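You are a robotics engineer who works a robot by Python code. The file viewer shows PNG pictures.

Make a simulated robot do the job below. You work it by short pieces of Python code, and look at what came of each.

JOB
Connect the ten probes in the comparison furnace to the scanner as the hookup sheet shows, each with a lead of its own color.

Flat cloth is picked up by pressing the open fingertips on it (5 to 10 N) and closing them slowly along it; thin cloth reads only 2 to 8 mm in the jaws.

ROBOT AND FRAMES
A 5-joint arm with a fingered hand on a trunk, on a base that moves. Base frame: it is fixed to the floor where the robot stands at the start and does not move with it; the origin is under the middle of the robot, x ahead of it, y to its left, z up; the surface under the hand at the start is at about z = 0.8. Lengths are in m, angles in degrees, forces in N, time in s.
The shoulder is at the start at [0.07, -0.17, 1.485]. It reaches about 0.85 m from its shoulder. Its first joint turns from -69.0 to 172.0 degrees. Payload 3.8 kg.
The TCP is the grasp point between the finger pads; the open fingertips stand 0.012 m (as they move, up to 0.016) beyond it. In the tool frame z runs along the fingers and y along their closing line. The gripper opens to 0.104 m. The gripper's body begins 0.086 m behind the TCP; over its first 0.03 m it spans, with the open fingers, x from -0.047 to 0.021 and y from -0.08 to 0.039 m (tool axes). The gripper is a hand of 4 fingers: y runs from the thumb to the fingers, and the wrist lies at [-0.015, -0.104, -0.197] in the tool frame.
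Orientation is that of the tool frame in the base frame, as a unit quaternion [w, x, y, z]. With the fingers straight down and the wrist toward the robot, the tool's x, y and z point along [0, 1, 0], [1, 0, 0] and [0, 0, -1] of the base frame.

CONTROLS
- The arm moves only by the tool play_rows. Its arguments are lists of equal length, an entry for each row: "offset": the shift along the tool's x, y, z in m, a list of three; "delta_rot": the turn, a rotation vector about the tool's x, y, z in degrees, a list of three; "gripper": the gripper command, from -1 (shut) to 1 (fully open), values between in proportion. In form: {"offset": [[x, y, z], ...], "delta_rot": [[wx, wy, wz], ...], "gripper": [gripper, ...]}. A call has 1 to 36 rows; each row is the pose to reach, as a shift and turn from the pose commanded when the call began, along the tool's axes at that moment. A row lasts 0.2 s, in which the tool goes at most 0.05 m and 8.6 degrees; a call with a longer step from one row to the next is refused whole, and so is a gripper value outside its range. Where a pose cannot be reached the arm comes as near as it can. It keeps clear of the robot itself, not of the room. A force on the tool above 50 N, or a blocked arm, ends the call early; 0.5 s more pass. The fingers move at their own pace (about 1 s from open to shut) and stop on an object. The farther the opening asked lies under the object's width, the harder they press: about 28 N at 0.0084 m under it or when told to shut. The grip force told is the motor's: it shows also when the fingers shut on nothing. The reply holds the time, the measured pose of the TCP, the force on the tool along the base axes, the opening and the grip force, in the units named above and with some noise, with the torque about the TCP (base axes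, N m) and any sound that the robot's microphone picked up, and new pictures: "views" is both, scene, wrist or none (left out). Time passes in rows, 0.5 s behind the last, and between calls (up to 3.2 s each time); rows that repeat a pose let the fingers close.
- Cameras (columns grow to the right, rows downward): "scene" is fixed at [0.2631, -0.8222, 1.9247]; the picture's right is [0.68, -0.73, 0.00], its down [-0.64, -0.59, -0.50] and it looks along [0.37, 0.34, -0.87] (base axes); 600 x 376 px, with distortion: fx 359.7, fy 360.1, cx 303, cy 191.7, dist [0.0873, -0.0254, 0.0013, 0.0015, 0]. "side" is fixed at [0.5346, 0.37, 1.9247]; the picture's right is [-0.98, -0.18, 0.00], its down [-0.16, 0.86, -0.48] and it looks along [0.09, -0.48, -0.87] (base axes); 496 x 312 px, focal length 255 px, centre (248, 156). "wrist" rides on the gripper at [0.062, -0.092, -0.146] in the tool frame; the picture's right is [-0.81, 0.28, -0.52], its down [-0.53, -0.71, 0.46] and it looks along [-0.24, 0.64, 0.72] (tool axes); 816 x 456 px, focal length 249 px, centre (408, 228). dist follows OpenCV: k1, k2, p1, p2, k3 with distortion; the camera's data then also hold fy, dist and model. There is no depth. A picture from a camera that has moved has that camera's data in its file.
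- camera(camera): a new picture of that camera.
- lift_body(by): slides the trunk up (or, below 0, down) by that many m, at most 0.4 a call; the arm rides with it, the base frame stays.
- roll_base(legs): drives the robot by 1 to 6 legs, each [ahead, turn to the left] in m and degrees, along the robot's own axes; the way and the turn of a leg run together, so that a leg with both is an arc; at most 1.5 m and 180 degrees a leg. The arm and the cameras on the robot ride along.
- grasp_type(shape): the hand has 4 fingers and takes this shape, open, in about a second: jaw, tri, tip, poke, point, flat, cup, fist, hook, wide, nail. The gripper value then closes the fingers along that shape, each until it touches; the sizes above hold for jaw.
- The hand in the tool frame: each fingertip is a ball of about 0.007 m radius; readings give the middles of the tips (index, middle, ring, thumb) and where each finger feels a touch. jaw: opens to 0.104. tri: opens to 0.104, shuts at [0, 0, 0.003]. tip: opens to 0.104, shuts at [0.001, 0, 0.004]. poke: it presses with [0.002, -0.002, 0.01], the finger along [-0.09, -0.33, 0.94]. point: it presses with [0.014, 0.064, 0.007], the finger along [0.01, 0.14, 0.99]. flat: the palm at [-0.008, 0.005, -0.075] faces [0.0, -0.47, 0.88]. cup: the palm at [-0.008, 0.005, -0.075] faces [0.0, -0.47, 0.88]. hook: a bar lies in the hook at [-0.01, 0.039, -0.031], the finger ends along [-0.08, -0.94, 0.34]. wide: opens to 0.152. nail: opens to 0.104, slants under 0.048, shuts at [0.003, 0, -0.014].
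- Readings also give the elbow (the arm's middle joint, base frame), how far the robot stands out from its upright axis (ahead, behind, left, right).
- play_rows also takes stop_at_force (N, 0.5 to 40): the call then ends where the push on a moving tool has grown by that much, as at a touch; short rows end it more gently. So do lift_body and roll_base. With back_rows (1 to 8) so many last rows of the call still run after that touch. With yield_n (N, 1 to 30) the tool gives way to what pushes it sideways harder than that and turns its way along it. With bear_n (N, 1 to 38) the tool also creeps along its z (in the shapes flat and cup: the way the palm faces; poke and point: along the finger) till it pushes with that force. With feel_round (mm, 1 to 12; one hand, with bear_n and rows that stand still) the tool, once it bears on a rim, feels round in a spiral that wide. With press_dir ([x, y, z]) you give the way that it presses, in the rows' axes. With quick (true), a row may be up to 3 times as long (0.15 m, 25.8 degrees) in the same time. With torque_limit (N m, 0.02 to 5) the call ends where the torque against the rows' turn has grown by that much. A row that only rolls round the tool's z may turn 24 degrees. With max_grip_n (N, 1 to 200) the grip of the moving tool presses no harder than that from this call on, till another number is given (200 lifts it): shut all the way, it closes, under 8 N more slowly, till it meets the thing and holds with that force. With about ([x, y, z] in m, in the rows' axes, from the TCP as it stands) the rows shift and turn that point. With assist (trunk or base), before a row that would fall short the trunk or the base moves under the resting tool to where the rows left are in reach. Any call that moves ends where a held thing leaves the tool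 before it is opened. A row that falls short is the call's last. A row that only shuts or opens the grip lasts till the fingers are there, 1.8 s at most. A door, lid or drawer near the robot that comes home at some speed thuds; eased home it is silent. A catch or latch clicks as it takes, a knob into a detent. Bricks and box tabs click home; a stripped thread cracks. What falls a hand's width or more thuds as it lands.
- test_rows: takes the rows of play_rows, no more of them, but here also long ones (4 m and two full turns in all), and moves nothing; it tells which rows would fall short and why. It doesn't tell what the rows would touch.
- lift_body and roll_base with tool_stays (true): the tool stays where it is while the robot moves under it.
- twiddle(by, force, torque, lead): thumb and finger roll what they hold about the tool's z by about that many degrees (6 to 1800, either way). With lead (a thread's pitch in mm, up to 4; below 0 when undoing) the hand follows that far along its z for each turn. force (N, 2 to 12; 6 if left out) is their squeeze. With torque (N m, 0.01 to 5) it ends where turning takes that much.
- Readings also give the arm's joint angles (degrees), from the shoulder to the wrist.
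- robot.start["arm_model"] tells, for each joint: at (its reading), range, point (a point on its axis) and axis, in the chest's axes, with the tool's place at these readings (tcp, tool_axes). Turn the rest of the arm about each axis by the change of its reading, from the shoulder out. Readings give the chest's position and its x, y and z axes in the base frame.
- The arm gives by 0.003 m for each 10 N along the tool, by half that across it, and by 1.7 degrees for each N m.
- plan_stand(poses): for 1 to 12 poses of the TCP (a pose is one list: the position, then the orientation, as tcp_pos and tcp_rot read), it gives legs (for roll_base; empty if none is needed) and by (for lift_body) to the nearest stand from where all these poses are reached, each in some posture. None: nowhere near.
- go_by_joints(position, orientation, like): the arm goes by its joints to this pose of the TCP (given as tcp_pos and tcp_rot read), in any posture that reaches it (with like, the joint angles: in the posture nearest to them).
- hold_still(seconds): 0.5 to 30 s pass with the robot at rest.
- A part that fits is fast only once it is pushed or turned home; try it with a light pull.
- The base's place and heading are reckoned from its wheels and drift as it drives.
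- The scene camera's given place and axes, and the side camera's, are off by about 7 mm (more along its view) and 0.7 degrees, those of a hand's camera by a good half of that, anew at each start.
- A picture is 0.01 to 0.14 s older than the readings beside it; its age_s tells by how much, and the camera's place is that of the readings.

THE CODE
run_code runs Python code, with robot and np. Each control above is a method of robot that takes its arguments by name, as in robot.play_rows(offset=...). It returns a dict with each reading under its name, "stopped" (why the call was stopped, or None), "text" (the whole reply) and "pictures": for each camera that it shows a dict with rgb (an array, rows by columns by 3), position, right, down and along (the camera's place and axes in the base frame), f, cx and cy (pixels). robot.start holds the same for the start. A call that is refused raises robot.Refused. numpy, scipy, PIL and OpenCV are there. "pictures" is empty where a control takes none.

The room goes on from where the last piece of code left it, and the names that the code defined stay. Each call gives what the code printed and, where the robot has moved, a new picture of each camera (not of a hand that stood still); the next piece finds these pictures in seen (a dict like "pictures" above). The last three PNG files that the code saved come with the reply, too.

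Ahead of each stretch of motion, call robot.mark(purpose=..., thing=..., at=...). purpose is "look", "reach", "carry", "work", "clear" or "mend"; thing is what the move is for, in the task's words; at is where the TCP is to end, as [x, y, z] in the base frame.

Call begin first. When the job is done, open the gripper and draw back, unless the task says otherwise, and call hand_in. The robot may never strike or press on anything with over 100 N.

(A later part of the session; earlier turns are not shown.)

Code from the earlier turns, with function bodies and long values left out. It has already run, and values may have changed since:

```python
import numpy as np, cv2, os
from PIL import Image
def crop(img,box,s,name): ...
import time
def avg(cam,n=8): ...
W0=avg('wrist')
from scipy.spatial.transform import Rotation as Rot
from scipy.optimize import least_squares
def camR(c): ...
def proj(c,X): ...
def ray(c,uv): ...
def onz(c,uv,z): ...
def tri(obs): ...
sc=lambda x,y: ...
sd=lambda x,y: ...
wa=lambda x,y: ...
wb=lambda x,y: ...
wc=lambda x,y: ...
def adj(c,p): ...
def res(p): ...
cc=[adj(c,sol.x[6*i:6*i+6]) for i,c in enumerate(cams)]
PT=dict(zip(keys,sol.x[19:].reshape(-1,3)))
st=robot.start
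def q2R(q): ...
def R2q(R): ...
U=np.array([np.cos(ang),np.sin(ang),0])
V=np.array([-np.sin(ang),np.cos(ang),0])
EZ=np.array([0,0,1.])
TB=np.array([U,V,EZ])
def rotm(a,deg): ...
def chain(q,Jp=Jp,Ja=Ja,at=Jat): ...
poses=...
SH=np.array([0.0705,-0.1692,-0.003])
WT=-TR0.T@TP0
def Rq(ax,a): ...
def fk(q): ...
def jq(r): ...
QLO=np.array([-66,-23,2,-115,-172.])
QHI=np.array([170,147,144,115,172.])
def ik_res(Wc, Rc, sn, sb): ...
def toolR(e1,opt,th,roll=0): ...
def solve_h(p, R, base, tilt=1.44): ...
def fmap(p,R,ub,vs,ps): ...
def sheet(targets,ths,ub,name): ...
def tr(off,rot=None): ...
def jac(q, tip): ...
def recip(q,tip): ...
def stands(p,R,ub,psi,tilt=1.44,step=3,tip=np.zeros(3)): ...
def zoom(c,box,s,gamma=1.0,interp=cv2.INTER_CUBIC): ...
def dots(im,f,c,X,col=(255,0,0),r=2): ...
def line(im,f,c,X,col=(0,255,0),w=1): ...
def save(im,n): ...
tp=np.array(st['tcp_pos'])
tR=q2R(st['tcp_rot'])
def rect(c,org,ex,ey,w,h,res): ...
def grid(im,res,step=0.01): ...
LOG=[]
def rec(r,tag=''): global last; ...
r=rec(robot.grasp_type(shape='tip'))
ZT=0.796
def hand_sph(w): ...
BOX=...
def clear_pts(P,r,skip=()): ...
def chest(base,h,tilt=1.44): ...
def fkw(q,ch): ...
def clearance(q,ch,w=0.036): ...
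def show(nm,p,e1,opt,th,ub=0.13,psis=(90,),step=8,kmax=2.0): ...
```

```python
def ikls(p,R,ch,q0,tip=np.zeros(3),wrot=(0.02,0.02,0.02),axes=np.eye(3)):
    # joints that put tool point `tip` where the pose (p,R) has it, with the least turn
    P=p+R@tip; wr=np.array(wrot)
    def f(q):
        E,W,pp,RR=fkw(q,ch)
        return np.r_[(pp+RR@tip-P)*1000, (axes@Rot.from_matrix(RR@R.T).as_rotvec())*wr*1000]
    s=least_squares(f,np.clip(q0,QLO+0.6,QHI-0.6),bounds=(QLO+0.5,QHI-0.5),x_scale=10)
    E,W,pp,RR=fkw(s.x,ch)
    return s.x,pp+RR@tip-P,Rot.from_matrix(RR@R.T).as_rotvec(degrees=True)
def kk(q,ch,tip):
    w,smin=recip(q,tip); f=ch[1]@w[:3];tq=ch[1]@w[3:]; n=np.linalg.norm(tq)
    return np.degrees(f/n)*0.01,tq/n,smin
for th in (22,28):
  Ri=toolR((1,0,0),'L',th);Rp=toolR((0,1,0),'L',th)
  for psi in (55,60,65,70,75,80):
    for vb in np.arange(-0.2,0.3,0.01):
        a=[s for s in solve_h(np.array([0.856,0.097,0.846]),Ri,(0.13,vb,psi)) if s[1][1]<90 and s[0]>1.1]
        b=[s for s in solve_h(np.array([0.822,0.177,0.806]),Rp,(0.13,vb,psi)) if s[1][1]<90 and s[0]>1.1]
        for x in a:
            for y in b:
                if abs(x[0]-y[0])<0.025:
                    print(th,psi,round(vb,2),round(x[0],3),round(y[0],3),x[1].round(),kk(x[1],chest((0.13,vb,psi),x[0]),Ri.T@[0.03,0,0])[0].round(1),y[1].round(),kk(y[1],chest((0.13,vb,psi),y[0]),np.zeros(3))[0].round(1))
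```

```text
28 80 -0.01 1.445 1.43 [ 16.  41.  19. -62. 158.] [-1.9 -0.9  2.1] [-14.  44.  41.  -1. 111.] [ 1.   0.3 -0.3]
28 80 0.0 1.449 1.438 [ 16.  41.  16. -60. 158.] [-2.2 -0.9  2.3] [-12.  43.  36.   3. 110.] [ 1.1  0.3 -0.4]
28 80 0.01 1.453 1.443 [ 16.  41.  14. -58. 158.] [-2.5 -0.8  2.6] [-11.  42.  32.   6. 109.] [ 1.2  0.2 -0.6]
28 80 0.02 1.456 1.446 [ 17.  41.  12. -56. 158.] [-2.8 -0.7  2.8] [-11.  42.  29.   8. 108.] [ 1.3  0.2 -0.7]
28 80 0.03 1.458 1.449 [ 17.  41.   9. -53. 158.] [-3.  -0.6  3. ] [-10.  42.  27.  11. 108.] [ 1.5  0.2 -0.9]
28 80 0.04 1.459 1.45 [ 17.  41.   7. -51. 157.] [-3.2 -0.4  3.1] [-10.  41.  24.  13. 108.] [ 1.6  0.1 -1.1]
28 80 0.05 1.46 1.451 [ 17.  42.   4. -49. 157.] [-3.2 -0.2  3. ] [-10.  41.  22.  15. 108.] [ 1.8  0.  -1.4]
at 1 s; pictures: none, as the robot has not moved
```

```python
def leg_end(b,a,t):
    t_=np.radians(t); ch=a*np.sinc(t_/2/np.pi); d=np.radians(b[2])+t_/2
    return b[0]+ch*np.cos(d),b[1]+ch*np.sin(d),b[2]+t
def ggrid(p,R,bu,bv,bp,h,sn,tilt):
    c,s=np.cos(np.radians(bp)),np.sin(np.radians(bp)); z=0*c
    Cb=np.stack([np.stack([c,-s,z],-1),np.stack([s,c,z],-1),np.stack([z,z,z+1],-1)],-2)@tilt
    cps=np.stack([bu,bv,z],-1)+h*Cb[...,:,2]
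    Wc=np.einsum('...i,...ij->...j',p+R@WT-cps,Cb)-SH
    Rc=np.swapaxes(Cb,-1,-2)@R
    return ik_res(Wc,Rc,sn,1)
TILT=rotm([0,1,0],1.44)
def chest(base,h,tilt=None):
    Cb=rotm(EZ,base[2])@(TILT if tilt is None else tilt); return np.array([base[0],base[1],0])+h*Cb[:,2],Cb
def cands(p,R,b0,hs,As=np.arange(-1,1.001,0.02),Ts=np.arange(-60,60.1,2.),ulim=(0.0,0.14)):
    A,T=np.meshgrid(As,Ts,indexing='ij'); bu,bv,bp=leg_end(b0,A,T); out=[]
    ok=(bu>ulim[0]-0.01)&(bu<ulim[1]+0.01)
    for h in hs:
        for sn in(1,-1):
            g,q,nn=ggrid(p,R,bu,bv,bp,h,sn,TILT)
            good=ok&(q>QLO).all(-1)&(q<QHI).all(-1)
            for da,dt in((1,0),(0,1)):
                s0=(slice(0,A.shape[0]-da),slice(0,A.shape[1]-dt)); s1=(slice(da,None),slice(dt,None))
                m=good[s0]&good[s1]&(g[s0]*g[s1]<0)&(np.abs(q[s0]-q[s1]).max(-1)<30)
                for i,j in zip(*np.where(m)):
                    t=g[i,j]/(g[i,j]-g[i+da,j+dt]); a=A[i,j]+t*(A[i+da,j+dt]-A[i,j]); tt=T[i,j]+t*(T[i+da,j+dt]-T[i,j])
                    b=leg_end(b0,a,tt)
                    if ulim[0]<=b[0]<=ulim[1]: out.append(dict(a=a,t=tt,h=h,b=np.array(b),q=q[i,j]+t*(q[i+da,j+dt]-q[i,j])))
    return out
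def qual(c,R,kind):
    ch=chest(c['b'],c['h']); q=c['q']
    k,ax,smin=kk(q,ch,R.T@np.array([0.03,0,0]) if kind=='ins' else np.zeros(3)); c['k']=k;c['ax']=ax;c['smin']=smin
    mg=np.minimum(q-QLO,QHI-q); mg[2]=min(mg[2],q[2]-15)
    cost=(np.maximum(14-mg,0)**2).sum()*0.05+max(0.1-smin,0)**2*1500
    cost+=(3*k[0]**2+0.6*k[1]**2+0.6*k[2]**2) if kind=='ins' else (0.3*k[0]**2+0.3*k[1]**2+1.0*k[2]**2)
    E=fkw(q,ch)[0]; cost+=max(1.0-E[2],0)**2*400
    c['qc']=cost; return cost
def pr(c): print(f"a {c['a']:.3f} t {c['t']:.1f} h {c['h']:.3f} b",c['b'].round(3),'q',c['q'].round(),'k',c['k'].round(1),'ax',c['ax'].round(1),f"s {c['smin']:.2f} qc {c['qc']:.1f} tot {c.get('tot',0):.1f}")
Rp=toolR((0,1,0),'L',27);Ri=toolR((1,0,0),'L',27)
cs=cands(np.array([0.822,0.177,0.806]),Rp,(0,0,7.5),np.arange(1.24,1.42,0.02),As=np.arange(0,0.4,0.01),Ts=np.arange(30,85,1.),ulim=(0.11,0.135))
for c in cs: qual(c,Rp,'pick')
best={}
for c in sorted(cs,key=lambda c:c['qc']): best.setdefault(round(c['h'],2),c)
for h,c in sorted(best.items()):
    pr(c); ci=cands(np.array([0.856,0.097,0.846]),Ri,c['b'],[h],As=np.arange(-.3,.3,.02),Ts=np.arange(-30,30,2.))
    for x in ci: x['tot']=qual(x,Ri,'ins')+abs(x['a'])*4+abs(x['t'])/25
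    if ci: print('    ',end='');pr(min(ci,key=lambda x:x['tot']))
```

```text
a 0.165 t 52.0 h 1.240 b [ 0.133  0.088 59.5  ] q [-45.  82.  95. -25. 143.] k [-2.2 -3.4  3.7] ax [ 0.8 -0.5  0.3] s 0.13 qc 18.3 tot 0.0
    a -0.092 t 4.0 h 1.240 b [ 0.089  0.007 63.5  ] q [  19.   46.   69. -104.  141.] k [ 0.6  1.2 -0.4] ax [-0.9 -0.3 -0.3] s 0.17 qc 2.8 tot 3.4
a 0.164 t 54.0 h 1.260 b [ 0.13   0.089 61.5  ] q [-43.  77.  91. -22. 139.] k [ 1.6  2.1 -2. ] ax [-0.7  0.7 -0.2] s 0.13 qc 6.3 tot 0.0
    a -0.060 t -0.6 h 1.260 b [ 0.101  0.037 60.878] q [  15.   45.   73. -103.  142.] k [ 0.5  1.2 -0.5] ax [-0.9 -0.3 -0.3] s 0.17 qc 2.1 tot 2.3
a 0.170 t 55.0 h 1.280 b [ 0.134  0.094 62.492] q [-41.  71.  88. -21. 133.] k [ 1.3  1.5 -1.3] ax [-0.6  0.8 -0.1] s 0.14 qc 2.9 tot 0.0
    a -0.020 t -5.2 h 1.280 b [ 0.124  0.077 57.298] q [  10.   44.   79. -103.  144.] k [ 0.4  1.1 -0.6] ax [-0.9 -0.4 -0.2] s 0.17 qc 1.5 tot 1.8
a 0.170 t 56.5 h 1.300 b [ 0.132  0.095 64.028] q [-39.  67.  84. -18. 130.] k [ 1.2  1.2 -0.9] ax [-0.6  0.8  0. ] s 0.14 qc 1.7 tot 0.0
    a 0.000 t -7.7 h 1.300 b [ 0.132  0.095 56.336] q [   7.   43.   79. -100.  145.] k [ 0.3  1.1 -0.6] ax [-0.9 -0.5 -0.2] s 0.16 qc 1.2 tot 1.5
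a 0.170 t 58.0 h 1.320 b [ 0.131  0.097 65.456] q [-36.  62.  79. -16. 126.] k [ 1.1  0.9 -0.7] ax [-0.5  0.9  0.1] s 0.14 qc 1.1 tot 0.0
    a 0.000 t -8.1 h 1.320 b [ 0.131  0.097 57.317] q [  6.  43.  75. -97. 146.] k [ 0.3  1.  -0.7] ax [-0.9 -0.5 -0.2] s 0.16 qc 1.2 tot 1.5
a 0.172 t 59.0 h 1.340 b [ 0.132  0.099 66.5  ] q [-34.  58.  74. -13. 122.] k [ 1.   0.7 -0.6] ax [-0.4  0.9  0.1] s 0.14 qc 0.8 tot 0.0
    a 0.000 t -8.2 h 1.340 b [ 0.132  0.099 58.299] q [  5.  42.  72. -93. 148.] k [ 0.3  1.  -0.7] ax [-0.9 -0.5 -0.1] s 0.15 qc 1.2 tot 1.5
a 0.174 t 60.0 h 1.360 b [ 0.132  0.101 67.5  ] q [-31.  55.  69. -10. 119.] k [ 1.   0.6 -0.5] ax [-0.4  0.9  0.2] s 0.14 qc 0.7 tot 0.0
    a 0.000 t -8.1 h 1.360 b [ 0.132  0.101 59.419] q [  4.  42.  68. -89. 149.] k [ 0.3  0.9 -0.8] ax [-0.8 -0.5 -0.1] s 0.15 qc 1.1 tot 1.5
a 0.177 t 61.0 h 1.380 b [ 0.133  0.104 68.5  ] q [-28.  52.  64.  -7. 115.] k [ 1.   0.5 -0.5] ax [-0.3  0.9  0.2] s 0.13 qc 0.6 tot 0.0
    a 0.002 t -8.0 h 1.380 b [ 0.134  0.106 60.5  ] q [  3.  41.  64. -86. 151.] k [ 0.3  0.9 -0.8] ax [-0.8 -0.5 -0.1] s 0.14 qc 1.1 tot 1.5
a 0.180 t 61.9 h 1.400 b [ 0.134  0.107 69.406] q [-25.  49.  57.  -3. 112.] k [ 1.   0.4 -0.4] ax [-0.3  0.9  0.3] s 0.12 qc 0.5 tot 0.0
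    a 0.007 t -8.0 h 1.400 b [ 0.137  0.113 61.406] q [  2.  41.  60. -82. 152.] k [ 0.3  0.8 -0.9] ax [-0.8 -0.6 -0.1] s 0.14 qc 1.1 tot 1.5
at 1 s; pictures: none, as the robot has not moved
```

```python
VIEWS=[dict(W0,tag='start',rd=LOG[0],seg=0)]; SEG=0
def look(tag,n=4,cams=('wrist',)):
    out=[]
    for cam in cams:
        c=avg(cam,n if cam=='wrist' else 1); c.update(tag=tag,rd=last,seg=SEG,cam=cam); out.append(c)
        if cam=='wrist': VIEWS.append(c)
    return out[0] if len(out)==1 else out
robot.mark(purpose='reach',thing='blue lead, left plug',at=[0.84,0.07,0.806])
r=rec(robot.roll_base(legs=[[0.168,60]]),'roll'); SEG+=1; print(r['text'])
w1=look('stand1 high')
r=rec(robot.lift_body(by=-0.128),'lift'); print(r['text'])
w2=look('stand1 low')
```

```text
clock: 4.5
tcp_pos: [0.6781, 0.335, 1.1516]
tcp_rot: [-0.008, 0.271, 0.963, 0.003]
wrist_force: [-0.6, 0.0, -0.9]
ft_torque: [0.0, -0.02, -0.01]
grip_width: 0.1039
finger_force: 0.0
shape: tip
fingertips: [[-0.001, 0.0579, 0.0022], [-0.009, -0.0024, -0.0473], [-0.0252, -0.0069, -0.0544], [-0.0004, -0.0602, 0.0027]]
joint angles: [-54.3, 143.9, 0.0, 119.7, 0.0, -31.7, 143.8]
elbow: [0.6163, 0.1542, 1.622]
trunk travel left (down, up): [-0.937, 0.003]
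robot x, y, heading: [0.1389, 0.0796, 59.2]
stands out: [0.564, 0.272, 0.31, 0.501]
chest position: [0.1873, 0.0543, 1.4887]
chest axes: [[0.5116, 0.8592, -0.0031], [-0.8587, 0.5113, 0.0351], [0.0317, -0.0153, 0.9994]]
clock: 6.5
tcp_pos: [0.6716, 0.3332, 1.0312]
tcp_rot: [-0.01, 0.262, 0.965, 0.01]
wrist_force: [-0.4, -0.7, -0.4]
ft_torque: [0.02, -0.02, -0.03]
grip_width: 0.1039
finger_force: 0.0
shape: tip
fingertips: [[-0.001, 0.0579, 0.0022], [-0.009, -0.0024, -0.0473], [-0.0252, -0.0069, -0.0544], [-0.0004, -0.0602, 0.0027]]
joint angles: [-53.0, 143.9, 0.0, 120.9, 0.0, -31.9, 143.2]
elbow: [0.6139, 0.1539, 1.4999]
trunk travel left (down, up): [-0.809, 0.131]
robot x, y, heading: [0.1389, 0.0796, 59.2]
stands out: [0.56, 0.272, 0.31, 0.503]
chest position: [0.1838, 0.0505, 1.3603]
chest axes: [[0.5117, 0.8592, -0.0002], [-0.8585, 0.5113, 0.0388], [0.0334, -0.0197, 0.9992]]
at 7 s; pictures: scene, wrist, side
```

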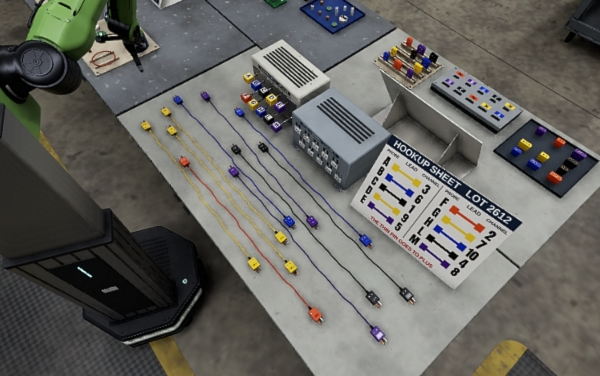

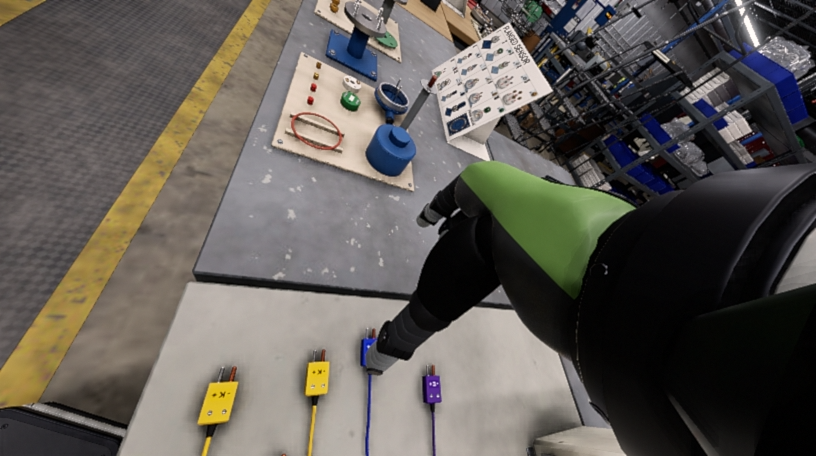

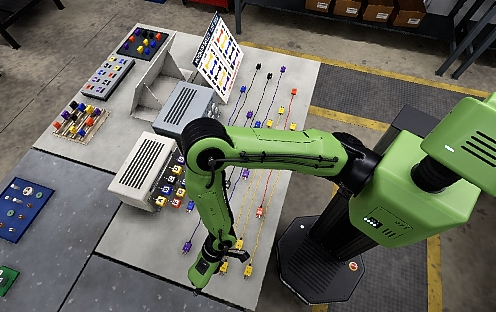

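```python
def fixcam(c,i):
    q=dict(c)
    for k in('position','right','down','along'): q[k]=cc[i][k]
    return q
S1=fixcam(avg('scene',2),0); D1=fixcam(avg('side',2),1)
ims=[]
for c in (cc[0],cc[1],S1,D1):
    im=rect(c,TB.T@np.array([0.0,-0.2,0.0]),-V,-U,2.4,1.2,0.003)
    for u in np.arange(-0.6,0.61,0.2):
        y=int((0.6-u)/0.003); cv2.line(im,(0,y),(800,y),(0,255,255),1); cv2.putText(im,f'{u:.1f}',(2,y-2),0,0.4,(255,255,255))
    for v in np.arange(-1.4,1.01,0.2):
        x=int((1.0-v)/0.003); cv2.line(im,(x,0),(x,400),(0,255,255),1); cv2.putText(im,f'{v:.1f}',(x+2,12),0,0.4,(255,0,0))
    ims.append(im)
save(np.vstack([np.hstack(ims[:2]),np.hstack(ims[2:])]),'a.png')
def tpose(r): return np.array(r['tcp_pos']),q2R(r['tcp_rot'])
def chr_(r):
    Cc=np.array(r['chest axes']).T; Uu,s,Vt=np.linalg.svd(Cc); return np.array(r['chest position']),Uu@Vt
for r in LOG:
    E,W,p,R=fkw(jq(r),chr_(r)); tp,tR=tpose(r); print(r['tag'],(tp-p),Rot.from_matrix(tR@R.T).as_rotvec(degrees=True))
print(tr([0,0,0])['text'])
for w in (w1,w2):
    im,f=zoom(w,(0,200,600,456),2.5); dots(im,f,w,np.array([PT[k] for k in PT if k[-1]=='L' and len(k)>1]),(0,255,0),3); save(im,'b.png' if w is w1 else 'c.png')
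```

```text
start [ 0.0004 -0.0014  0.004 ] [ 0.0637 -0.0075  0.0194]
 [-0.0009 -0.0011  0.0031] [0.1509 0.01   0.0638]
roll [-0.0013  0.0008  0.0043] [-0.0387  0.0192 -0.0356]
lift [ 0.0007 -0.0005  0.0042] [0.0535 0.0866 0.2166]
every row is in reach
fingertips at the last pose, as now bent (base frame): [[0.699, 0.389, 1.032], [0.676, 0.331, 1.081], [0.688, 0.32, 1.088], [0.639, 0.287, 1.031]]
at 7 s; pictures: scene, wrist, side, a.png, b.png, c.png
```

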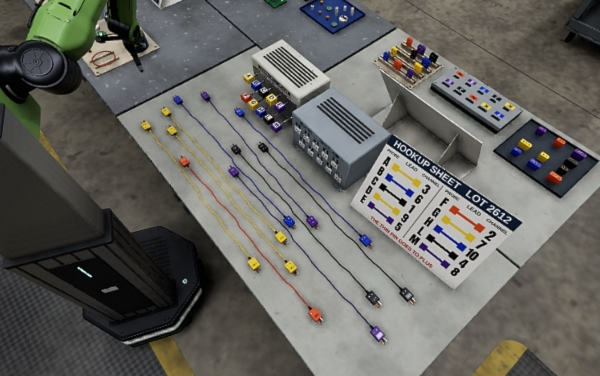

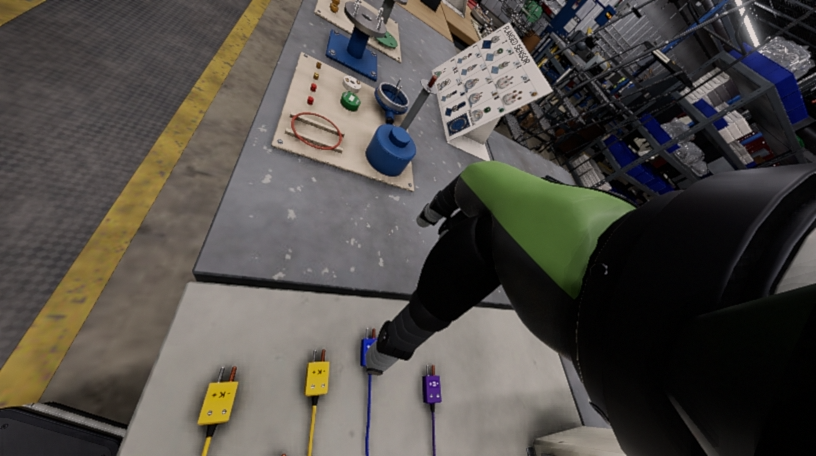

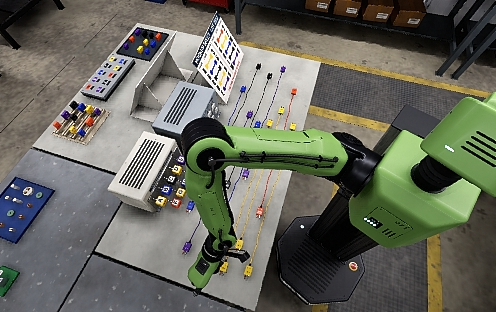

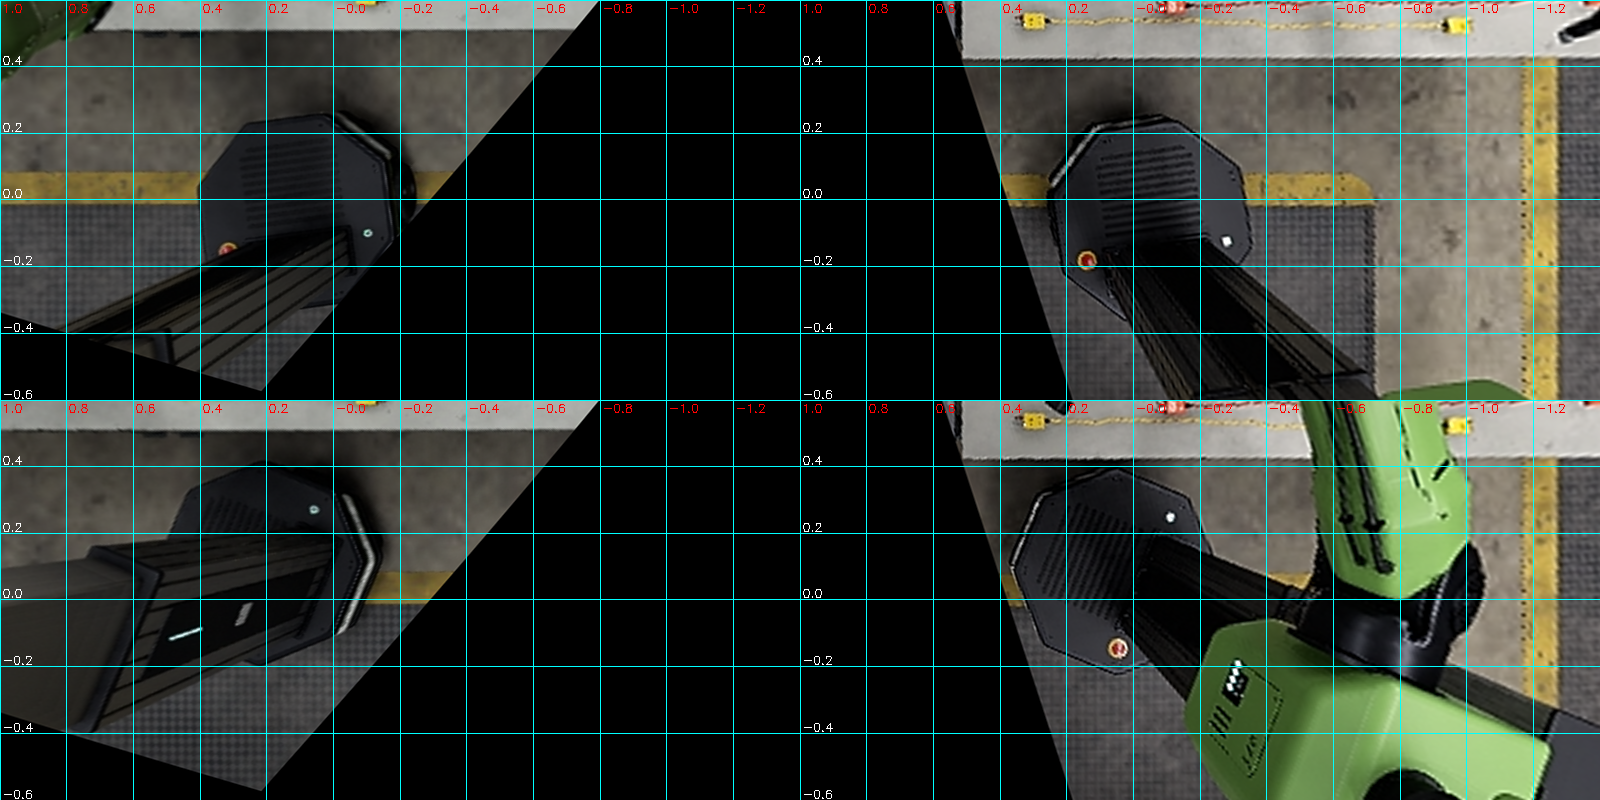

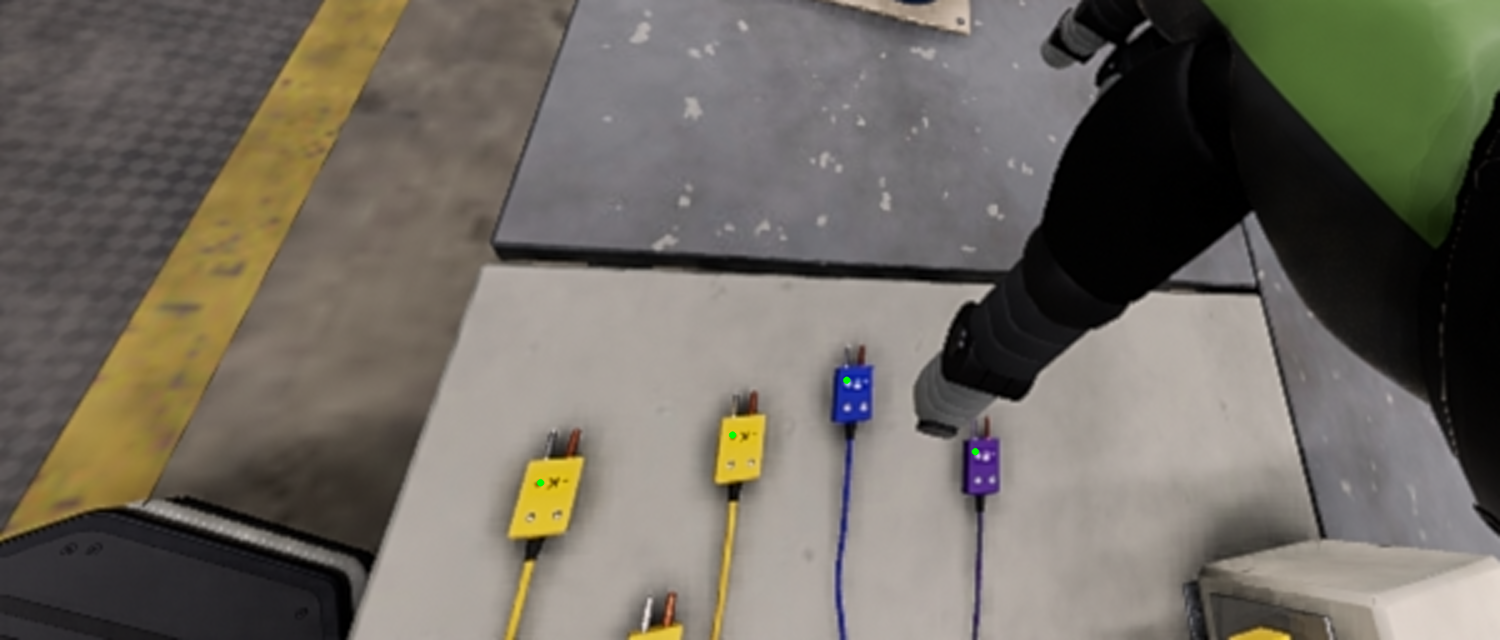

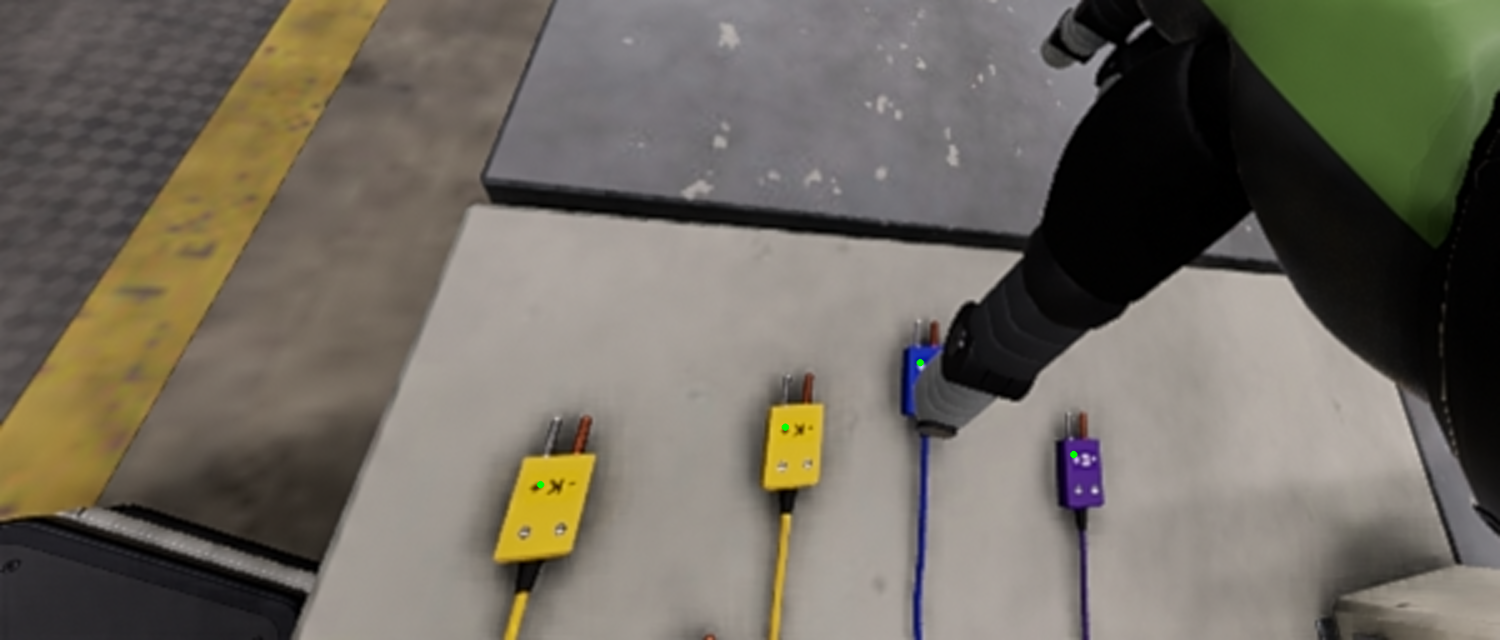

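```python
SH=np.array([0.0705,-0.1692,0.001])
import re,ast
def tips_of(txt): return np.array(ast.literal_eval(re.search(r'base frame\): (\[\[.*\]\])',txt).group(1)))
def cmd_pose():
    ft=np.array(last['fingertips']); A=[];B=[]
    for o in([1.5003,0,0],[-1.5,0.0003,0.0005],[0.0005,1.5,0.0002],[0,-1.5004,0.0007]):
        A+=list(ft+o); B+=list(tips_of(tr(o)['text']))
    A=np.array(A);B=np.array(B); R=Rot.align_vectors(B-B.mean(0),A-A.mean(0))[0].as_matrix()
    return B.mean(0)-R@A.mean(0),R
# DR: bench = DRR @ base-frame + DRt
DRR=TB.copy(); DRt=np.zeros(3)
def toB(p,R): return DRR@p+DRt,DRR@R
def fromB(p,R): return DRR.T@(p-DRt),DRR.T@R
def chB(): return toB(*chr_(last))
def tcpB(): return toB(*tpose(last))
def baseB():
    x,y,h=last['robot x, y, heading']; p=DRR@[x,y,0]+DRt; return np.array([p[0],p[1],h+np.degrees(np.arctan2(DRR[1,0],DRR[0,0]))])
def status():
    p,R=tcpB(); print('tcpB',p,'q',jq(last),'F',DRR@last['wrist_force'],'w',last['grip_width'],'ff',last['finger_force'],'base',baseB().round(3),'tilt',np.degrees(chB()[1][:2,2]).round(2),'stop',last['stopped'])
from scipy.interpolate import PchipInterpolator
def jpath(qs,ch,vmax=0.04,wmax=7.0,jmax=9.0,ramp=2.5):
    qs=np.array(qs); 
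    def dist(a,b):
        A=fkw(a,ch);B=fkw(b,ch)
        return max(np.linalg.norm(A[2]-B[2])/vmax,np.degrees(Rot.from_matrix(A[3].T@B[3]).magnitude())/wmax,np.abs(a-b).max()/jmax)
    s=np.r_[0,np.cumsum([max(dist(a,b),1e-3) for a,b in zip(qs[:-1],qs[1:])])]
    f=PchipInterpolator(s,qs) if len(qs)>2 else (lambda t: qs[0]+np.multiply.outer(t/s[-1],qs[1]-qs[0]))
    ts=np.linspace(0,s[-1],120); Q=f(ts); L=np.r_[0,np.cumsum([dist(a,b)+1e-9 for a,b in zip(Q[:-1],Q[1:])])]
    n=int(np.ceil(L[-1]+ramp)); 
    v=np.minimum(1,np.minimum(np.arange(n)+1,n-np.arange(n))/(ramp+1)); x=np.cumsum(v)/v.sum()*L[-1]
    while np.diff(np.r_[0,x]).max()>1.02:
        n+=1; v=np.minimum(1,np.minimum(np.arange(n)+1,n-np.arange(n))/(ramp+1)); x=np.cumsum(v)/v.sum()*L[-1]
    return f(np.interp(x,L,ts))
def rows_of(poses,ref):
    p0,R0=ref
    return [list(map(float,R0.T@(p-p0))) for p,R in poses],[list(map(float,Rot.from_matrix(R0.T@R).as_rotvec(degrees=True))) for p,R in poses]
def pathcheck(Q,ch,w=0.036):
    cl=[clearance(q,ch,w) for q in Q]; i=int(np.argmin([c[0][0] for c in cl])); j=int(np.argmin([c[1][0] for c in cl]))
    print(len(Q),'rows; hand',f'{cl[i][0][0]:.3f}',cl[i][0][1],int(cl[i][0][2])+2,'@',i,'arm',f'{cl[j][1][0]:.3f}',cl[j][1][1],'min tcp z',min(fkw(q,ch)[2][2] for q in Q).round(3),'smin',min(recip(q,np.zeros(3))[1] for q in Q).round(3))
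cpz=cmd_pose(); tp,tR=tpose(last); print(cpz[0]-tp,Rot.from_matrix(cpz[1]@tR.T).as_rotvec(degrees=True))
status()
ch=chB()
for z in (0.806,0.86,0.90):
    q,e,rv=ikls(np.array([0.815,0.177,z]),Rp,ch,[-31,55,69,-10,119]); print(z,q.round(1),e,rv.round(1),kk(q,ch,np.zeros(3)))
Q=jpath([jq(last),q],ch); pathcheck(Q,ch)
poses=[fromB(*fkw(x,ch)[2:]) for x in Q]; off,rot=rows_of(poses,cpz); print(tr(off,rot)['text'])
print(np.array([np.r_[fkw(x,ch)[2],x] for x in Q]).round(2))
```

```text
Traceback (most recent call last):
  File "code19", line 41, in <module>
    cpz=cmd_pose(); tp,tR=tpose(last); print(cpz[0]-tp,Rot.from_matrix(cpz[1]@tR.T).as_rotvec(degrees=True))
  File "code19", line 8, in cmd_pose
    A+=list(ft+o); B+=list(tips_of(tr(o)['text']))
                                   ~~^^^
  File "code10", line 4, in tr
    return robot.test_rows(offset=off.tolist(),delta_rot=rot.tolist(),gripper=[1]*len(off))
           ~~~~~~~~~~~~~~~^^^^^^^^^^^^^^^^^^^^^^^^^^^^^^^^^^^^^^^^^^^^^^^^^^^^^^^^^^^^^^^^^
Refused: 1.5003 is not a number from -1.5 to 1.5
at 7 s; pictures: none, as the robot has not moved
```

```python
def cmd_pose():
    ft=np.array(last['fingertips']); A=[];B=[]
    for o in([1.2003,0,0],[-1.2,0.0003,0.0005],[0.0005,1.2,0.0002],[0,-1.2004,0.0007]):
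        A+=list(ft+o); B+=list(tips_of(tr(o)['text']))
    A=np.array(A);B=np.array(B); R=Rot.align_vectors(B-B.mean(0),A-A.mean(0))[0].as_matrix()
    return B.mean(0)-R@A.mean(0),R
t=time.time();cpz=cmd_pose(); tp,tR=tpose(last); print(time.time()-t,cpz[0]-tp,Rot.from_matrix(cpz[1]@tR.T).as_rotvec(degrees=True))
status()
ch=chB()
for z in (0.806,0.86,0.90):
    q,e,rv=ikls(np.array([0.815,0.177,z]),Rp,ch,[-31,55,69,-10,119]); print(z,q.round(1),e,rv.round(1),kk(q,ch,np.zeros(3)))
Q=jpath([jq(last),q],ch); pathcheck(Q,ch)
poses=[fromB(*fkw(x,ch)[2:]) for x in Q]; off,rot=rows_of(poses,cpz); print(tr(off,rot)['text'])
print(np.array([np.r_[fkw(x,ch)[2],x] for x in Q]).round(2))
```

```text
1.9546260833740234 [-0.0024  0.0057  0.0029] [-0.7262 -0.5673  0.15  ]
tcpB [0.6224 0.418  1.0312] q [-53.  143.9 120.9 -31.9 143.2] F [-0.3052 -0.7462 -0.4   ] w 0.1039 ff 0.0 base [ 0.127  0.097 66.7  ] tilt [ 2.05 -0.87] stop None
0.806 [-29.4  53.4  79.7 -22.6 114.2] [ 0.  0. -0.] [-0.  0.  0.] (array([ 0.7965,  0.5614, -0.1322]), array([-0.3873,  0.903 ,  0.1861]), np.float64(0.12398764017826906))
0.86 [-41.5  68.2  91.4 -28.9 132.2] [ 0.  0. -0.] [-1.1  1.3 -0.2] (array([ 0.8379,  1.2185, -0.6857]), array([-0.6462,  0.7578, -0.0902]), np.float64(0.11179005544758668))
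0.9 [-54.7  86.3  77.1  12.  153.2] [ 0.0008  0.0006 -0.0013] [ 5.1 20.3 14.4] (array([ 2.5579,  1.9946, -4.2685]), array([0.2024, 0.7978, 0.568 ]), np.float64(0.19064006030349379))
13 rows; hand 0.036 fl 10 @ 12 arm 0.209 scanner min tcp z 0.899 smin 0.14
would fall short: row 3, 4, 5, 6, 7, 8, 9, 10, 11, 12, 13 (row 3: the arm can't take that pose from this posture; short by 0.009 m and 2.0 degrees; no clear posture reaches the last pose from here; it does with the tool turned by [-1.0, -13.0, -8.0] degrees about the base axes; with assist the robot looks for a place from which the rows are in reach)
fingertips at the last pose, as now bent (base frame): [[0.886, 0.079, 0.878], [0.846, 0.037, 0.931], [0.844, 0.019, 0.93], [0.776, 0.062, 0.917]]
[[  0.63   0.42   1.03 -53.05 142.26 119.66 -30.65 143.48]
 [  0.64   0.41   1.02 -53.15 138.99 117.17 -28.16 144.05]
 [  0.67   0.41   1.02 -53.29 134.09 113.45 -24.42 144.91]
 [  0.69   0.4    1.01 -53.46 128.37 109.1  -20.05 145.9 ]
 [  0.72   0.38   1.   -53.63 122.64 104.75 -15.69 146.9 ]
 [  0.74   0.36   0.99 -53.8  116.92 100.41 -11.32 147.9 ]
 [  0.77   0.33   0.97 -53.97 111.2   96.06  -6.96 148.89]
 [  0.78   0.3    0.96 -54.14 105.5   91.73  -2.62 149.89]
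 [  0.8    0.27   0.94 -54.3  100.03  87.58   1.56 150.84]
 [  0.81   0.24   0.93 -54.45  94.8   83.6    5.55 151.75]
 [  0.81   0.21   0.91 -54.58  90.48  80.32   8.84 152.5 ]
 [  0.82   0.19   0.9  -54.67  87.68  78.2   10.97 152.99]
 [  0.82   0.18   0.9  -54.71  86.3   77.15  12.03 153.23]]
at 7 s; pictures: scene, wrist, side
```

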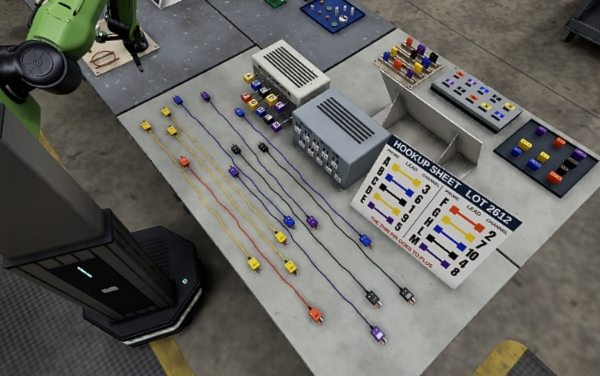

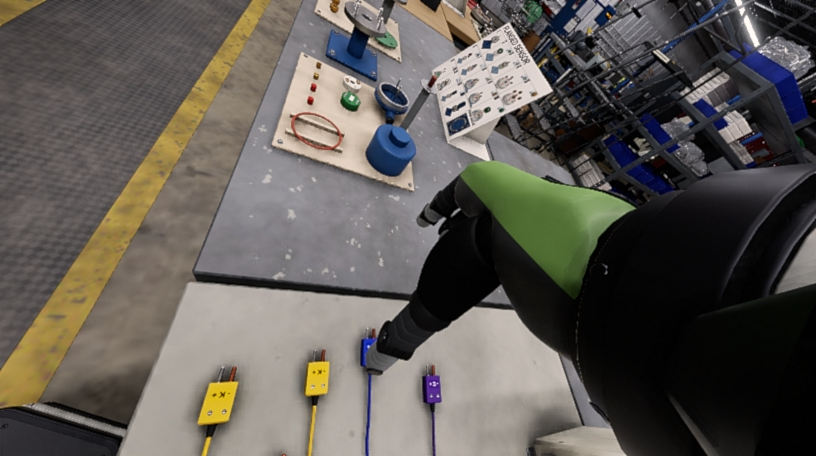

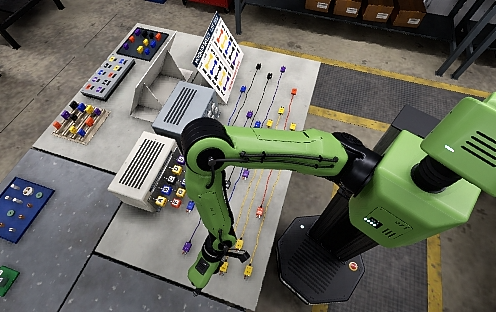

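```python
q0=jq(last)
off,rot=rows_of([fkw(x,ch)[2:] for x in Q],fkw(q0,ch)[2:]); print(tr(off,rot)['text'])
def short(txt):
    m=re.search(r'short by ([\d.]+) m and ([\d.]+) deg',txt); return (float(m.group(1)),float(m.group(2))) if m else (0,0)
for i in (0,2,4,7,12):
    x=Q[i]; p,R=fkw(x,ch)[2:]; w,_=recip(x,np.zeros(3)); n=ch[1]@w[:3]; n/=np.linalg.norm(n)
    if n[2]<0:n=-n
    out=[]
    for d in (-0.03,-0.02,-0.01,0,0.01,0.02,0.03):
        o,r_=rows_of([fkw(y,ch)[2:] for y in Q[:0]]+[(p+n*d,R)],fkw(q0,ch)[2:]); out.append(short(tr(o,r_)['text']))
    print(i,n.round(2),out)
```

```text
would fall short: row 4, 5, 6, 7, 8, 9, 10, 11, 12, 13 (row 4: the arm can't take that pose from this posture; short by 0.01 m and 2.0 degrees; no clear posture reaches the last pose from here; it does with the tool turned by [9.0, -7.0, -9.0] degrees about the base axes; with assist the robot looks for a place from which the rows are in reach)
fingertips at the last pose, as now bent (base frame): [[0.887, 0.084, 0.886], [0.846, 0.042, 0.939], [0.845, 0.024, 0.938], [0.777, 0.067, 0.924]]
0 [ 0.12 -0.36  0.93] [(0.03, 2.0), (0.02, 2.0), (0.008, 1.0), (0, 0), (0.01, 1.0), (0.02, 2.0), (0.029, 2.0)]
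2 [ 0.06 -0.45  0.89] [(0.051, 10.0), (0.046, 10.0), (0.034, 8.0), (0, 0), (0.037, 9.0), (0.043, 10.0), (0.051, 11.0)]
4 [-0.06 -0.53  0.85] [(0.099, 21.0), (0.087, 19.0), (0.066, 14.0), (0.026, 6.0), (0.086, 20.0), (0.098, 23.0), (0.1, 23.0)]
7 [-0.27 -0.53  0.8 ] [(0.16, 33.0), (0.134, 28.0), (0.095, 20.0), (0.177, 38.0), (0.188, 41.0), (0.196, 42.0), (0.198, 43.0)]
12 [-0.48 -0.37  0.8 ] [(0.282, 55.0), (0.3, 59.0), (0.308, 61.0), (0.315, 63.0), (0.313, 63.0), (0.31, 63.0), (0.308, 63.0)]
at 7 s; pictures: scene, wrist, side
```

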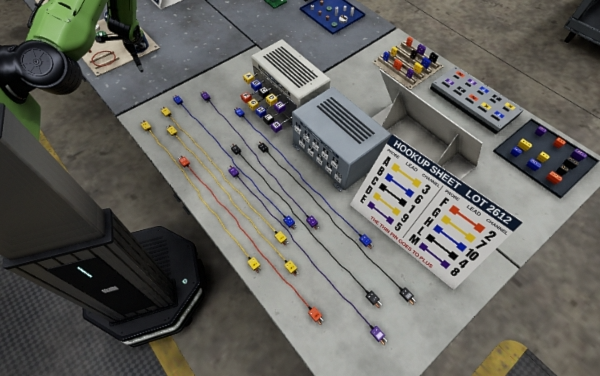

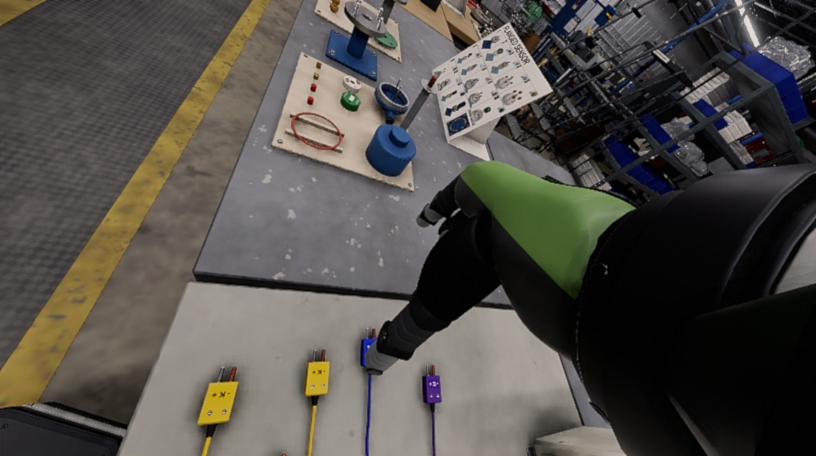

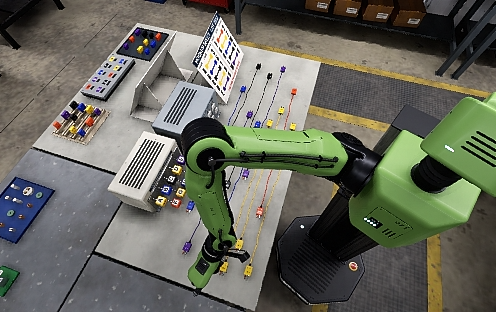

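```python
acc=[]; ref=fkw(q0,ch)[2:]; dm=0
for i,x in enumerate(Q):
    p,R=fkw(x,ch)[2:]; w,_=recip(x,np.zeros(3)); n=ch[1]@w[:3]; n/=np.linalg.norm(n)
    if n[2]<0:n=-n
    ok=[]
    for d in dm+np.arange(-0.012,0.0121,0.003):
        o,r_=rows_of(acc+[(p+n*d,R)],ref)
        if 'every row' in tr(o,r_)['text']: ok.append(d)
    print(i,n.round(2),np.round(ok,4))
    if not ok: break
    dm=np.mean(ok); acc.append((p+n*dm,R))
```

```text
0 [ 0.12 -0.36  0.93] [-0.003 -0.     0.003]
1 [ 0.1  -0.4   0.91] [-0.003 -0.     0.003]
2 [ 0.06 -0.45  0.89] [-0.     0.003]
3 [ 0.01 -0.5   0.87] [0.0015 0.0045 0.0075]
4 [-0.06 -0.53  0.85] [0.0075 0.0105]
5 [-0.13 -0.55  0.83] [0.009 0.012]
6 [-0.2  -0.55  0.81] [0.0135 0.0165]
7 [-0.27 -0.53  0.8 ] [0.015 0.018]
8 [-0.34 -0.5   0.8 ] [0.0165 0.0195]
9 [-0.4  -0.46  0.79] [0.021 0.024]
10 [-0.44 -0.42  0.79] [0.0225 0.0255]
11 [-0.47 -0.39  0.8 ] [0.024 0.027]
12 [-0.48 -0.37  0.8 ] [0.0225 0.0255]
at 7 s; pictures: scene, wrist, side
```

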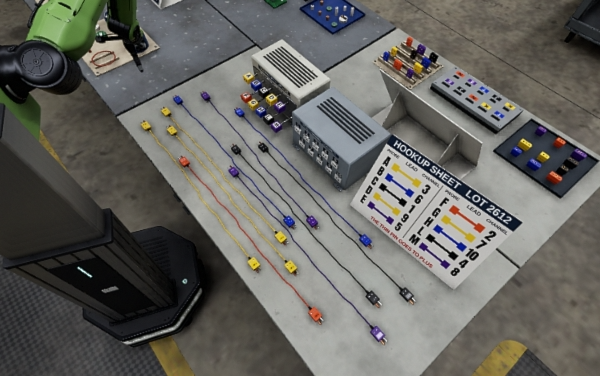

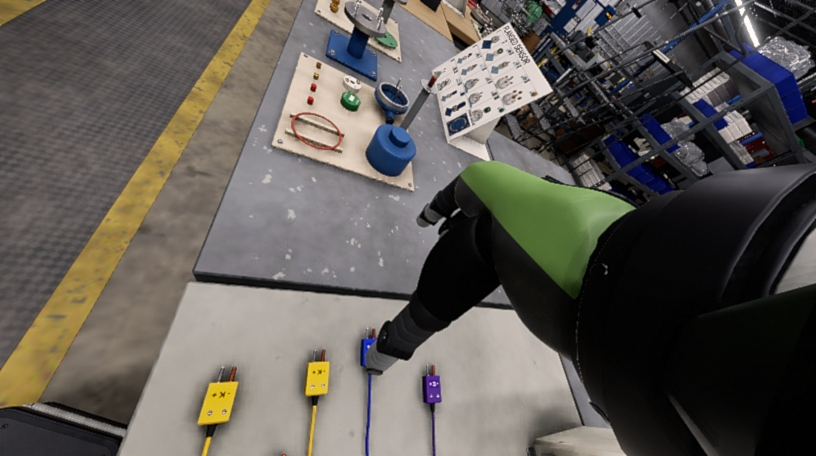

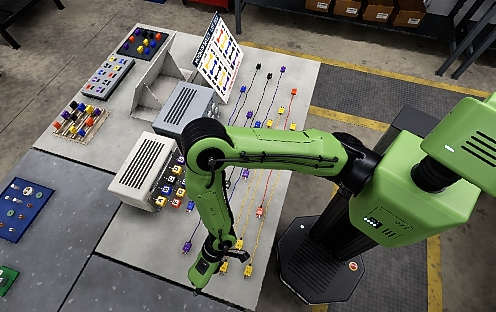

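```python
def offman(p,R,ch,q0):
    def f(q):
        E,W,pp,RR=fkw(q,ch); return np.r_[(pp-p),Rot.from_matrix(RR@R.T).as_rotvec()*0.3]
    s=least_squares(f,q0); w,_=recip(s.x,np.zeros(3)); ww=np.r_[ch[1]@w[:3],ch[1]@w[3:]]; ww/=np.linalg.norm(ww[:3])*np.sign(ww[2])
    r=f(s.x); return -(ww[:3]@r[:3]+ww[3:]@r[3:]/0.3),s.x
absP=[cpz]+[(cpz[0]+cpz[1]@(ref[1].T@(p-ref[0])),cpz[1]@ref[1].T@R) for p,R in acc]
b=last['robot x, y, heading']
for nm,c_ in(('upright',(np.array([b[0],b[1],1.3605]),rotm(EZ,b[2]))),('real',chr_(last))):
    o=[offman(p,R,c_,x) for (p,R),x in zip(absP,[q0]+list(Q))]
    print(nm,np.array([a[0] for a in o]),o[0][1].round(1))
```

```text
upright [-0.0028 -0.0029 -0.0035 -0.0032 -0.0021 -0.     -0.0013  0.0001 -0.0016 -0.0032 -0.0016 -0.0024 -0.0023 -0.0044] [-52.1 135.  115.9 -25.  134.9]
real [0.0053 0.0051 0.0046 0.0055 0.0079 0.012  0.0134 0.0179 0.0197 0.0216 0.0266 0.0285 0.0303 0.0289] [-53.2 145.8 120.6 -31.7 144.4]
at 7 s; pictures: none, as the robot has not moved
```

```python
HOFF=-0.002
def chU():
    b=last['robot x, y, heading']; h=0.5485+(-last['trunk travel left (down, up)'][0])+0.003+HOFF
    return toB(np.array([b[0],b[1],h]),rotm(EZ,b[2]))
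print(chU())
WM=0.3
def projq(p,R,ch,q0,wm=None):
    wm=wm or WM
    def f(q):
        E,W,pp,RR=fkw(q,ch); return np.r_[(pp-p),Rot.from_matrix(RR@R.T).as_rotvec()*wm]*1000
    return least_squares(f,np.clip(q0,QLO+.6,QHI-.6),bounds=(QLO+.5,QHI-.5),x_scale=10).x
def g_of(w): return float(np.clip(2*w/0.104-1,-1,1))
def plan_rows(Q,ch):
    cu=chU(); cp_=toB(*cmd_pose()); poses=[]; dq=np.zeros(5)
    for x in Q:
        qu=projq(*fkw(x,ch)[2:],cu,x+dq); dq=qu-x; poses.append(fkw(qu,cu)[2:])
    return rows_of(poses,cp_)+(poses,)
def steps(off,rot):
    o=np.vstack([np.zeros(3),off]);r=Rot.from_rotvec(np.vstack([np.zeros(3),rot]),degrees=True)
    return np.linalg.norm(np.diff(o,axis=0),axis=1).max(),np.degrees((r[:-1].inv()*r[1:]).magnitude()).max()
qh,e,rv=ikls(np.array([0.80,0.177,0.865]),Rp,ch,[-40,68,91,-29,132]); print(qh,e,rv)
Q=jpath([jq(last),qh],ch); pathcheck(Q,ch)
off,rot,poses=plan_rows(Q,ch); print(steps(off,rot),tr(off,rot)['text']); print(poses[-1][0],fkw(qh,ch)[2])
if 'every row' in tr(off,rot)['text']:
    robot.mark(purpose='reach',thing='blue lead, left plug',at=list(map(float,fromB(*fkw(qh,ch)[2:])[0])))
    r=rec(robot.play_rows(offset=off,delta_rot=rot,gripper=list(np.linspace(0.9,g_of(0.038),len(off)))),'hover'); print(r['text']); status()
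    print('rot err',Rot.from_matrix(tcpB()[1]@fkw(qh,ch)[3].T).as_rotvec(degrees=True))
```

```text
(array([0.1273, 0.097 , 1.3585]), array([[ 0.3955, -0.9184,  0.    ],
       [ 0.9184,  0.3955,  0.    ],
       [ 0.    ,  0.    ,  1.    ]]))
[-44.8835  71.0864  95.6618 -32.6003 136.135 ] [ 0.      0.0001 -0.    ] [-2.3583  2.3004 -0.5731]
14 rows; hand 0.035 fl 3 @ 13 arm 0.250 scanner min tcp z 0.865 smin 0.102
(np.float64(0.037805300676904095), np.float64(6.528117935199365)) every row is in reach
fingertips at the last pose, as now bent (base frame): [[0.868, 0.059, 0.866], [0.805, 0.038, 0.908], [0.798, 0.021, 0.908], [0.752, 0.075, 0.868]]
[0.7949 0.171  0.8695] [0.8    0.1771 0.865 ]
clock: 9.8
tcp_pos: [0.8238, 0.0734, 0.8595]
tcp_rot: [-0.155, 0.736, 0.64, 0.158]
wrist_force: [-0.5, 0.4, -0.3]
ft_torque: [-0.01, 0.03, -0.03]
grip_width: 0.0384
finger_force: 0.1
shape: tip
fingertips: [[0.0003, 0.0265, 0.0043], [-0.0095, -0.0037, -0.0471], [-0.0249, -0.0067, -0.0568], [-0.0004, -0.0271, 0.0031]]
joint angles: [-42.0, 68.4, 0.0, 93.7, 0.0, -31.2, 132.6]
elbow: [0.5597, -0.1656, 1.2437]
joints allow a turn about the tool's z of: [0.0, 0.0]
trunk travel left (down, up): [-0.809, 0.131]
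robot x, y, heading: [0.1389, 0.0796, 59.2]
stands out: [0.37, 0.272, 0.31, 0.654]
chest position: [0.1835, 0.0514, 1.359]
chest axes: [[0.5117, 0.8592, -0.0001], [-0.8585, 0.5113, 0.0392], [0.0338, -0.02, 0.9992]]
tcpB [0.8072 0.1803 0.8595] q [-42.   68.4  93.7 -31.2 132.6] F [-0.5479  0.3313 -0.3   ] w 0.0384 ff 0.1 base [ 0.127  0.097 66.7  ] tilt [ 2.07 -0.88] stop None
rot err [ 0.8961 -0.8091  0.4456]
at 10 s; pictures: scene, wrist, side
```

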